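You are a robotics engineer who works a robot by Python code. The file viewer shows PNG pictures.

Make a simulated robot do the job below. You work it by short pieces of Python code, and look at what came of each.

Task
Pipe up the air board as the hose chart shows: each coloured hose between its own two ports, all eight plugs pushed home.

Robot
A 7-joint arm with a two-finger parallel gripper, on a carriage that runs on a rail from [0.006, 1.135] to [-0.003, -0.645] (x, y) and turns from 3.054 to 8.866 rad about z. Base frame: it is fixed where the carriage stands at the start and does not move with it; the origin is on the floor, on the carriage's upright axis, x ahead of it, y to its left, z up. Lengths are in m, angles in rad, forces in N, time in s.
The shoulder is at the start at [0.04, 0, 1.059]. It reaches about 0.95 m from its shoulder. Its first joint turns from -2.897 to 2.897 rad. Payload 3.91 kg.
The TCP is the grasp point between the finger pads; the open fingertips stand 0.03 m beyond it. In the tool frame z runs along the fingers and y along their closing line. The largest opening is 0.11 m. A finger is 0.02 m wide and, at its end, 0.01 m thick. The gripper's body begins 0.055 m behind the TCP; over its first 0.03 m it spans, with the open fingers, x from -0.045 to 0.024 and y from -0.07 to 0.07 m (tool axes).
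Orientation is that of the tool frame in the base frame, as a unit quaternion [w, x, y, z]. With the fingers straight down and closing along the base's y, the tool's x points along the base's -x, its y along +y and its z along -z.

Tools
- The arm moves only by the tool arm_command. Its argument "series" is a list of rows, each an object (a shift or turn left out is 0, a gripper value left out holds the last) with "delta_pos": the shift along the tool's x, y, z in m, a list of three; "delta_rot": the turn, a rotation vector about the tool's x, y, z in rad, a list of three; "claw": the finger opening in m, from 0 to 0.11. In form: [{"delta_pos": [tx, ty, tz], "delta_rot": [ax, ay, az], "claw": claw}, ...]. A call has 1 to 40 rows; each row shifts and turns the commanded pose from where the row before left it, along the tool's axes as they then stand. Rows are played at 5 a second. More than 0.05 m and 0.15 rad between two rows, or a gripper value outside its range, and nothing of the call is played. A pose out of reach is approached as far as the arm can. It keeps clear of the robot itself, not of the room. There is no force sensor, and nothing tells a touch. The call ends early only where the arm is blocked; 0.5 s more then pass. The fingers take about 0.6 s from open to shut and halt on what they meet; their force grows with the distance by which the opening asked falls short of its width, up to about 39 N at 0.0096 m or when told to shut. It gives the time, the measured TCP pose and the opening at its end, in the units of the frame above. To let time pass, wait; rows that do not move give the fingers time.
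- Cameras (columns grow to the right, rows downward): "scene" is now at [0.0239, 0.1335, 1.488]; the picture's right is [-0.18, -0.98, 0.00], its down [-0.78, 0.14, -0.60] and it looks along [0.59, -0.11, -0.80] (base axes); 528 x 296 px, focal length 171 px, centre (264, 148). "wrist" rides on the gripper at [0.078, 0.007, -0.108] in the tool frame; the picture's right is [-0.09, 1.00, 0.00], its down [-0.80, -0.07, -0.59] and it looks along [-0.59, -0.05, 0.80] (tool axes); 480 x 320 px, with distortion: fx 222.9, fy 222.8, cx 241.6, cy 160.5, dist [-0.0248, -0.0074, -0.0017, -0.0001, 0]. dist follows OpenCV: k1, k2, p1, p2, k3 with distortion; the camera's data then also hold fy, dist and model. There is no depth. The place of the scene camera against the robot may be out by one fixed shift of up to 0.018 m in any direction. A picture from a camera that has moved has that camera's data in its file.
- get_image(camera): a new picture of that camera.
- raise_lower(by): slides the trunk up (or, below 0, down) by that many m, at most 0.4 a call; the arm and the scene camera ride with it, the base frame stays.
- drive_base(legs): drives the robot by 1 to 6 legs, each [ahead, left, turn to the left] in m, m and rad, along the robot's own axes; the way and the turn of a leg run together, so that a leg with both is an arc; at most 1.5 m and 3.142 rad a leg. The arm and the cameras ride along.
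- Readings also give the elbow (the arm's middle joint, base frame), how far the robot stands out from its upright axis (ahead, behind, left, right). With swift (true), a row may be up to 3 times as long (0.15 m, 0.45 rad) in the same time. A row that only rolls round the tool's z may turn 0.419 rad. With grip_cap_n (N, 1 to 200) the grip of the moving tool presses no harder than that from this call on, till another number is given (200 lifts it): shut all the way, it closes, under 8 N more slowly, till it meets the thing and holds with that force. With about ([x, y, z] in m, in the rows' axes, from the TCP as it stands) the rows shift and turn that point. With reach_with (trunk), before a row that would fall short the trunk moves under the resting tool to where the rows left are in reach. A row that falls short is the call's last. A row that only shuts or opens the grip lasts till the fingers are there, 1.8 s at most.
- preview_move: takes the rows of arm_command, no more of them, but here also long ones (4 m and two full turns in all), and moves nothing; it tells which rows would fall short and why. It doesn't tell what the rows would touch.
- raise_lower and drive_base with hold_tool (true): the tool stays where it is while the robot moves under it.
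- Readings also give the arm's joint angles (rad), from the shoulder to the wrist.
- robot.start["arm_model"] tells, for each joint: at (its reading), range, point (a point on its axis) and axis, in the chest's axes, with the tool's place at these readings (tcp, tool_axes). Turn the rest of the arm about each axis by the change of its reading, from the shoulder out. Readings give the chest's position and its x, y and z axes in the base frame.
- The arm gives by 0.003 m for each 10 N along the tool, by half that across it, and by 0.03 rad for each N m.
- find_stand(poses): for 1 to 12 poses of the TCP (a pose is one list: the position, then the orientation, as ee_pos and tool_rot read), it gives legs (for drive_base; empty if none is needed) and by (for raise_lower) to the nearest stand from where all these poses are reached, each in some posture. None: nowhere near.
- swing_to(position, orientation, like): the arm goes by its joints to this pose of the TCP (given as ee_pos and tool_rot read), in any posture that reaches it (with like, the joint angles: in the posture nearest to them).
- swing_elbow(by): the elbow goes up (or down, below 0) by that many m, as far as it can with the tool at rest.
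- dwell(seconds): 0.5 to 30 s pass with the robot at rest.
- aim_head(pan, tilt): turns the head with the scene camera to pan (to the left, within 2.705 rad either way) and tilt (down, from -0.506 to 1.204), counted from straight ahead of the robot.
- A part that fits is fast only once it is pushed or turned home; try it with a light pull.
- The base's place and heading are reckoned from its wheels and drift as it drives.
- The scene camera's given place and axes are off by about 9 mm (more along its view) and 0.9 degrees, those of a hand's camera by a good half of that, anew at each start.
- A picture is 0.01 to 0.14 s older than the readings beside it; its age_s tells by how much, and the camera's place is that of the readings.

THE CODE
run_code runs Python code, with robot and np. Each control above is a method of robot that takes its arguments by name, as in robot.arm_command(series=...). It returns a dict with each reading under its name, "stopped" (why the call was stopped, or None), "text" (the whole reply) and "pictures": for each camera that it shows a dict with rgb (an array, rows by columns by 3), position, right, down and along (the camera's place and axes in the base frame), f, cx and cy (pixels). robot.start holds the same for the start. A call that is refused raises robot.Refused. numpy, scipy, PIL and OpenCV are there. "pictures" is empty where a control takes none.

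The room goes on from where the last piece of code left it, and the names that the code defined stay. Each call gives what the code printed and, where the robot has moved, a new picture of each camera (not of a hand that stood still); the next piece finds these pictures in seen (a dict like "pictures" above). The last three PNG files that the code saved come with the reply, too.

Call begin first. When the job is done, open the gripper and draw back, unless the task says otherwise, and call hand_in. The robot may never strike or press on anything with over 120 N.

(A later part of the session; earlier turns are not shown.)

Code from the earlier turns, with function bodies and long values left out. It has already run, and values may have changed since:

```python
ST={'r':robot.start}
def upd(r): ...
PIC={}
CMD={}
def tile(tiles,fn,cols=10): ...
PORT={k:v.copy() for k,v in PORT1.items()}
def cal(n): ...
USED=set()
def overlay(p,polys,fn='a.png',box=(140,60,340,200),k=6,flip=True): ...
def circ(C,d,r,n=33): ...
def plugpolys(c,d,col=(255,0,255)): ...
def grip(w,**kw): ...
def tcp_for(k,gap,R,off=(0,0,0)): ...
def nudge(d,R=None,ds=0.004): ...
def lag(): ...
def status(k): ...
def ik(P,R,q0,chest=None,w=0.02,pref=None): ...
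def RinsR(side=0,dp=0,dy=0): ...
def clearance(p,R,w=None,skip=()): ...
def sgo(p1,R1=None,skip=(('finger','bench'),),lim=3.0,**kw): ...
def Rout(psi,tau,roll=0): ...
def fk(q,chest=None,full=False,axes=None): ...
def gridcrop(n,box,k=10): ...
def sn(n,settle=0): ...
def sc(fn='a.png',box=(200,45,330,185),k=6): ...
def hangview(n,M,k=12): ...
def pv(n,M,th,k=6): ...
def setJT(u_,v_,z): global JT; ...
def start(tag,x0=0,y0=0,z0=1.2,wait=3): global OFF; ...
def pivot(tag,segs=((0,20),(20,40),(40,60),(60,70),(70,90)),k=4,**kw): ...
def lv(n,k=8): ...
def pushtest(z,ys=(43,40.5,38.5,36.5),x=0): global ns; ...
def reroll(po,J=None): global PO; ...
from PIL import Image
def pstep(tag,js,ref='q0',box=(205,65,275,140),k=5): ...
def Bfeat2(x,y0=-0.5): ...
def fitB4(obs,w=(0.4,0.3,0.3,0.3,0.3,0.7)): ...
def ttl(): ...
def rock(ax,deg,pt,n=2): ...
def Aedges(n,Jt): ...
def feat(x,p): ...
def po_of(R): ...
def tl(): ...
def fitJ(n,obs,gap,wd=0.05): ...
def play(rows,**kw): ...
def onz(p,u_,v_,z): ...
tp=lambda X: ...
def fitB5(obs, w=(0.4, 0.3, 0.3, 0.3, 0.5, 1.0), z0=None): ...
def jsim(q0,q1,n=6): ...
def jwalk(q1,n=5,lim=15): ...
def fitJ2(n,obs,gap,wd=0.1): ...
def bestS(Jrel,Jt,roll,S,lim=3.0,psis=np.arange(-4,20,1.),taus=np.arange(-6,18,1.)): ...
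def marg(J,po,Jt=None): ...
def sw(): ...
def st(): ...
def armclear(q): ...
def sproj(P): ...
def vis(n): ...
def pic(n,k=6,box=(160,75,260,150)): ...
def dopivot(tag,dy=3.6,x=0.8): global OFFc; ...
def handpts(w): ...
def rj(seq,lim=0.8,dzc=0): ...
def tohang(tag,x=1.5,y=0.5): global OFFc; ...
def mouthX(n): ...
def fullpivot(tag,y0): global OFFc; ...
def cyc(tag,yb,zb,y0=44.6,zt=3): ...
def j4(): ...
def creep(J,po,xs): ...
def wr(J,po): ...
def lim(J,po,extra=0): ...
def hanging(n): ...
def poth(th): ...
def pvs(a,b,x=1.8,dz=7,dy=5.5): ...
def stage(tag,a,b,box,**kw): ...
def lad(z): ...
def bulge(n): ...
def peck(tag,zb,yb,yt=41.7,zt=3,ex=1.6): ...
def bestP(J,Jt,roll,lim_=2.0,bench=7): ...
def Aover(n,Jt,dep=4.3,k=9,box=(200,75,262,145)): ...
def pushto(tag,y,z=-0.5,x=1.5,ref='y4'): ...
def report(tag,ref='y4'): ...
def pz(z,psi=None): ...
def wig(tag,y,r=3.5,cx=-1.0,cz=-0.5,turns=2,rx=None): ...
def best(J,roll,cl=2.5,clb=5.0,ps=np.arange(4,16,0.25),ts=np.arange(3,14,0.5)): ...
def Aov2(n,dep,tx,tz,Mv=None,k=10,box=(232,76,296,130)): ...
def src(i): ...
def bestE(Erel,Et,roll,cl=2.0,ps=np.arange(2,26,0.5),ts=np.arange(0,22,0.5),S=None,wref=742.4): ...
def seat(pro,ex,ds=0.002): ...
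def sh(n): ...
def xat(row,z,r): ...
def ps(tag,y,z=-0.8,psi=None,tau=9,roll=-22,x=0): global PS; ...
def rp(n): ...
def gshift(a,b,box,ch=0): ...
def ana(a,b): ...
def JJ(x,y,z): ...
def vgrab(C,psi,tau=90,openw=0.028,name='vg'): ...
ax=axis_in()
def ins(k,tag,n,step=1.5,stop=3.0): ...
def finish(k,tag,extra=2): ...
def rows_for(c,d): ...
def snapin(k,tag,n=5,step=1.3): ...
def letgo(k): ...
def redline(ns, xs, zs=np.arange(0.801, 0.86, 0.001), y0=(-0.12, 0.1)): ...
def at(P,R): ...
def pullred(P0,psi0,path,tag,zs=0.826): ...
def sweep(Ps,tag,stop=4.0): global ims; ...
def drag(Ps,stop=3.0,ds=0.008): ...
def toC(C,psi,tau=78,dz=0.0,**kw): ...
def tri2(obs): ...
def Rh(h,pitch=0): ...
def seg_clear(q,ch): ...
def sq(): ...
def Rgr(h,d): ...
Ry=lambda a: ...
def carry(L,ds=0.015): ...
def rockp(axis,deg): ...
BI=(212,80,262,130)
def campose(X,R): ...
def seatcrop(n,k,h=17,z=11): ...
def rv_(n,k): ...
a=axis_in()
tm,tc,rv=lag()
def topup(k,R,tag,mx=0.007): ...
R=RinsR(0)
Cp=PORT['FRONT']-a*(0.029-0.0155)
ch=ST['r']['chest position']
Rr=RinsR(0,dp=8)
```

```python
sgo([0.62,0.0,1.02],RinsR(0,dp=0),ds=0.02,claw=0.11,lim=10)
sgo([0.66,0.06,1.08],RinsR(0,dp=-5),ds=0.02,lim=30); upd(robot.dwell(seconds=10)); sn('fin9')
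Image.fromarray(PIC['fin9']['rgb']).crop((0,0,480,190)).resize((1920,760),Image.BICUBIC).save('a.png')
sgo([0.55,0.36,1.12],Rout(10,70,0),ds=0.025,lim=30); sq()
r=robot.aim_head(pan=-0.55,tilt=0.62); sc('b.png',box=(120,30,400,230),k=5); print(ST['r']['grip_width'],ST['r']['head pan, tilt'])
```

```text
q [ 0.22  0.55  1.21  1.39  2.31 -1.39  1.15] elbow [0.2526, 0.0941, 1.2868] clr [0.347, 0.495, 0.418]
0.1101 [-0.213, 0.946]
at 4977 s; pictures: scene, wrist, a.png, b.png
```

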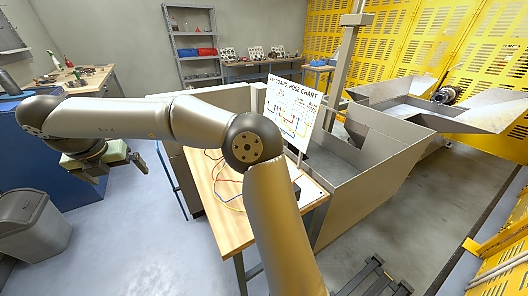

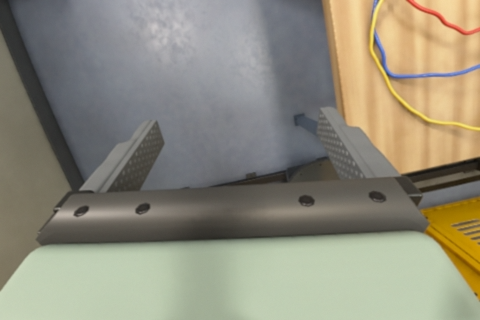

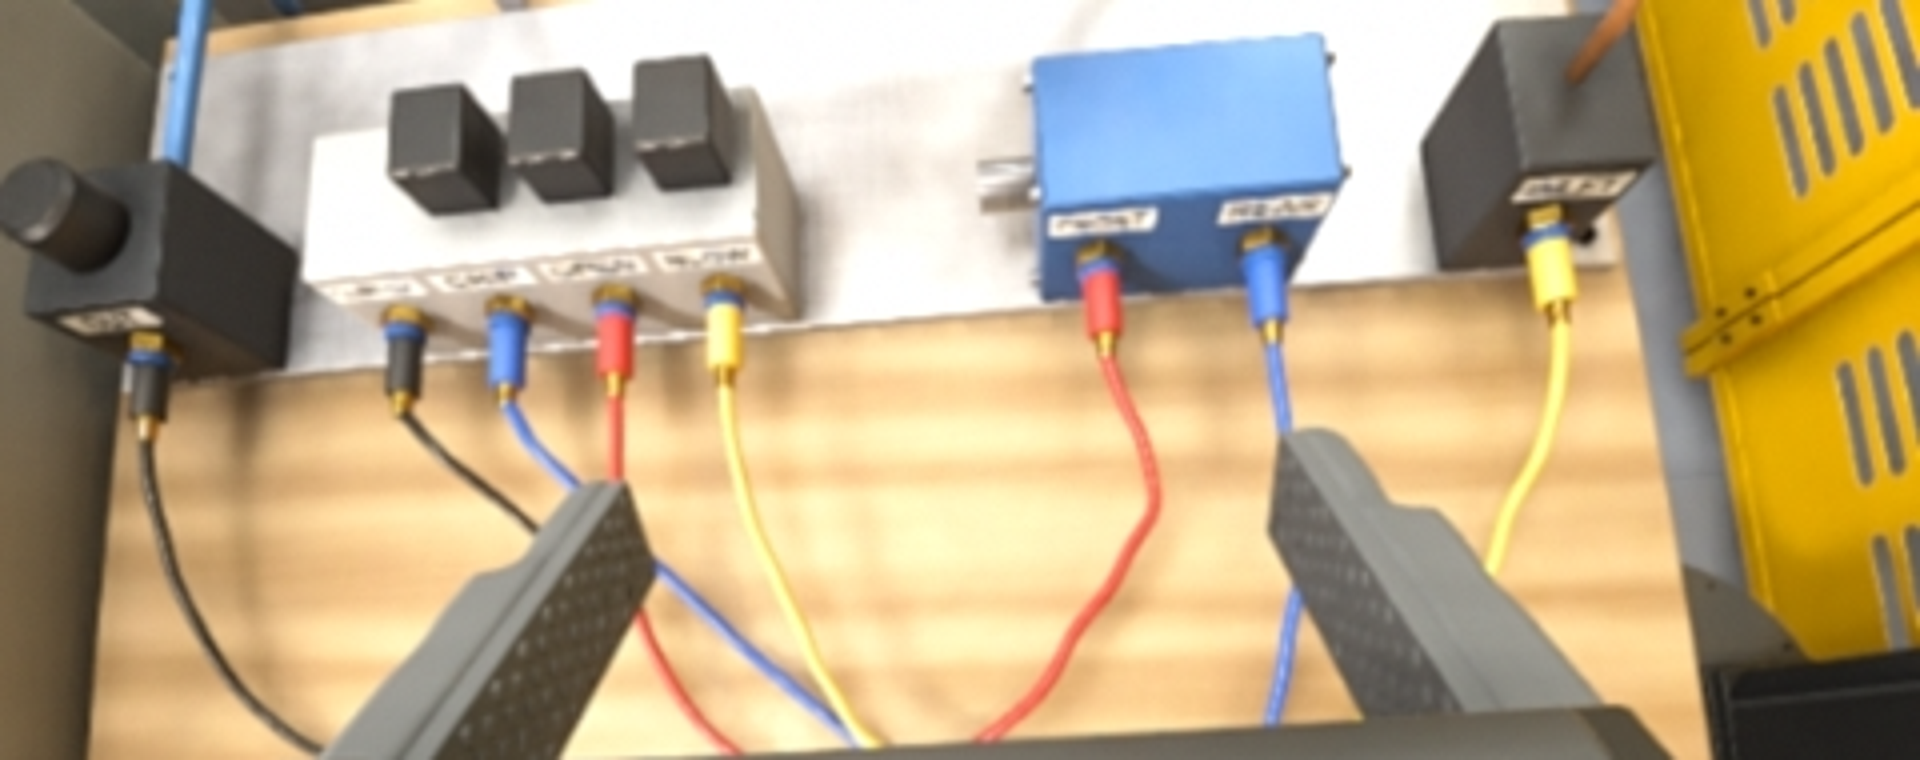

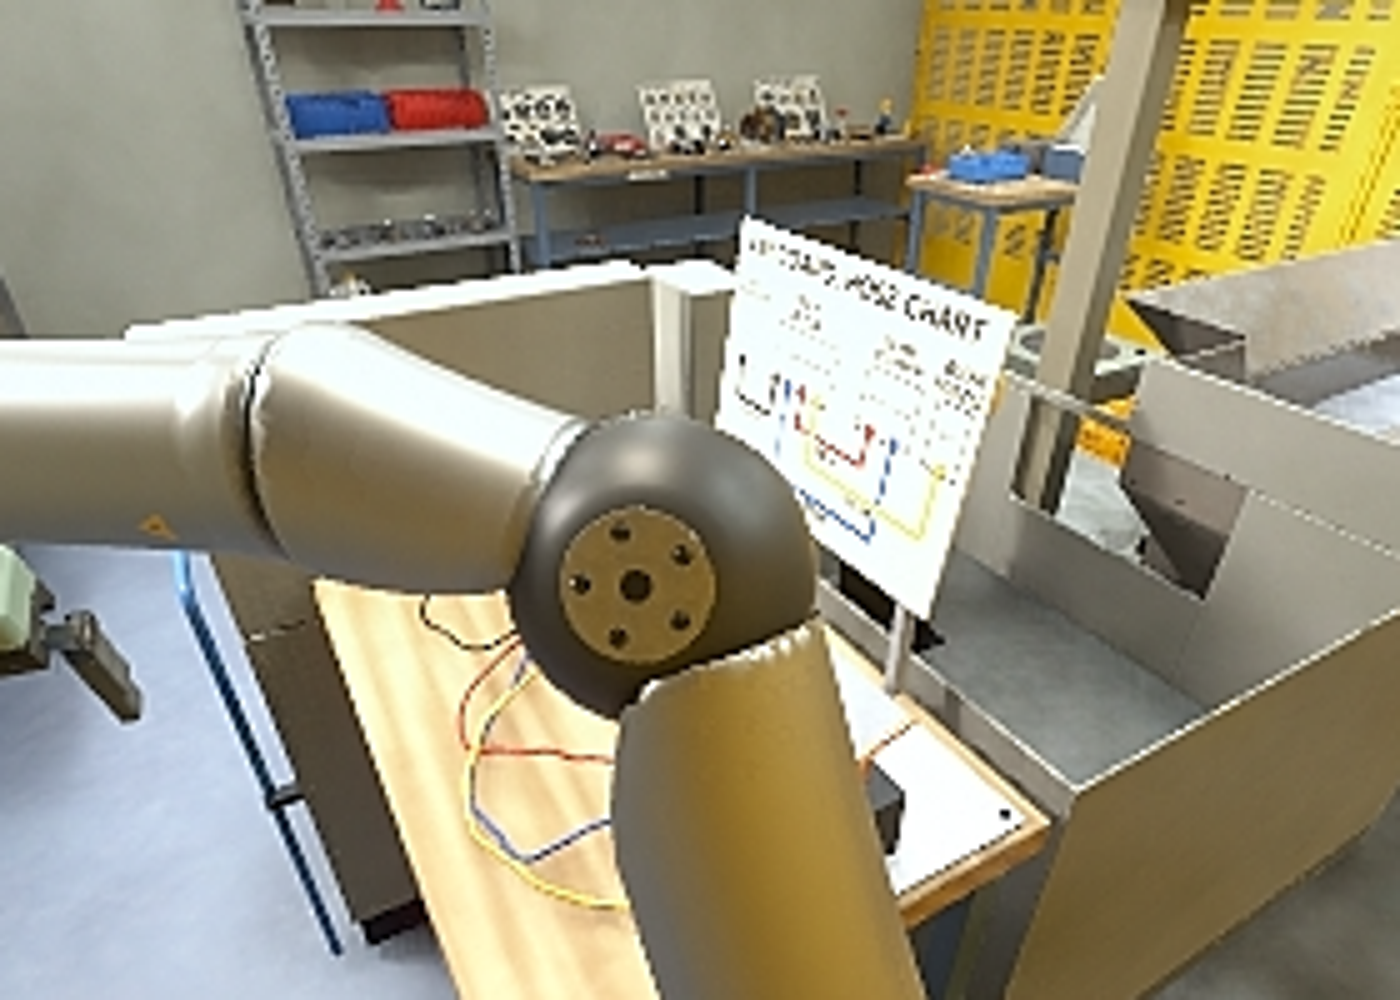

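Request:
hand_in()

```text
Handed in.
```

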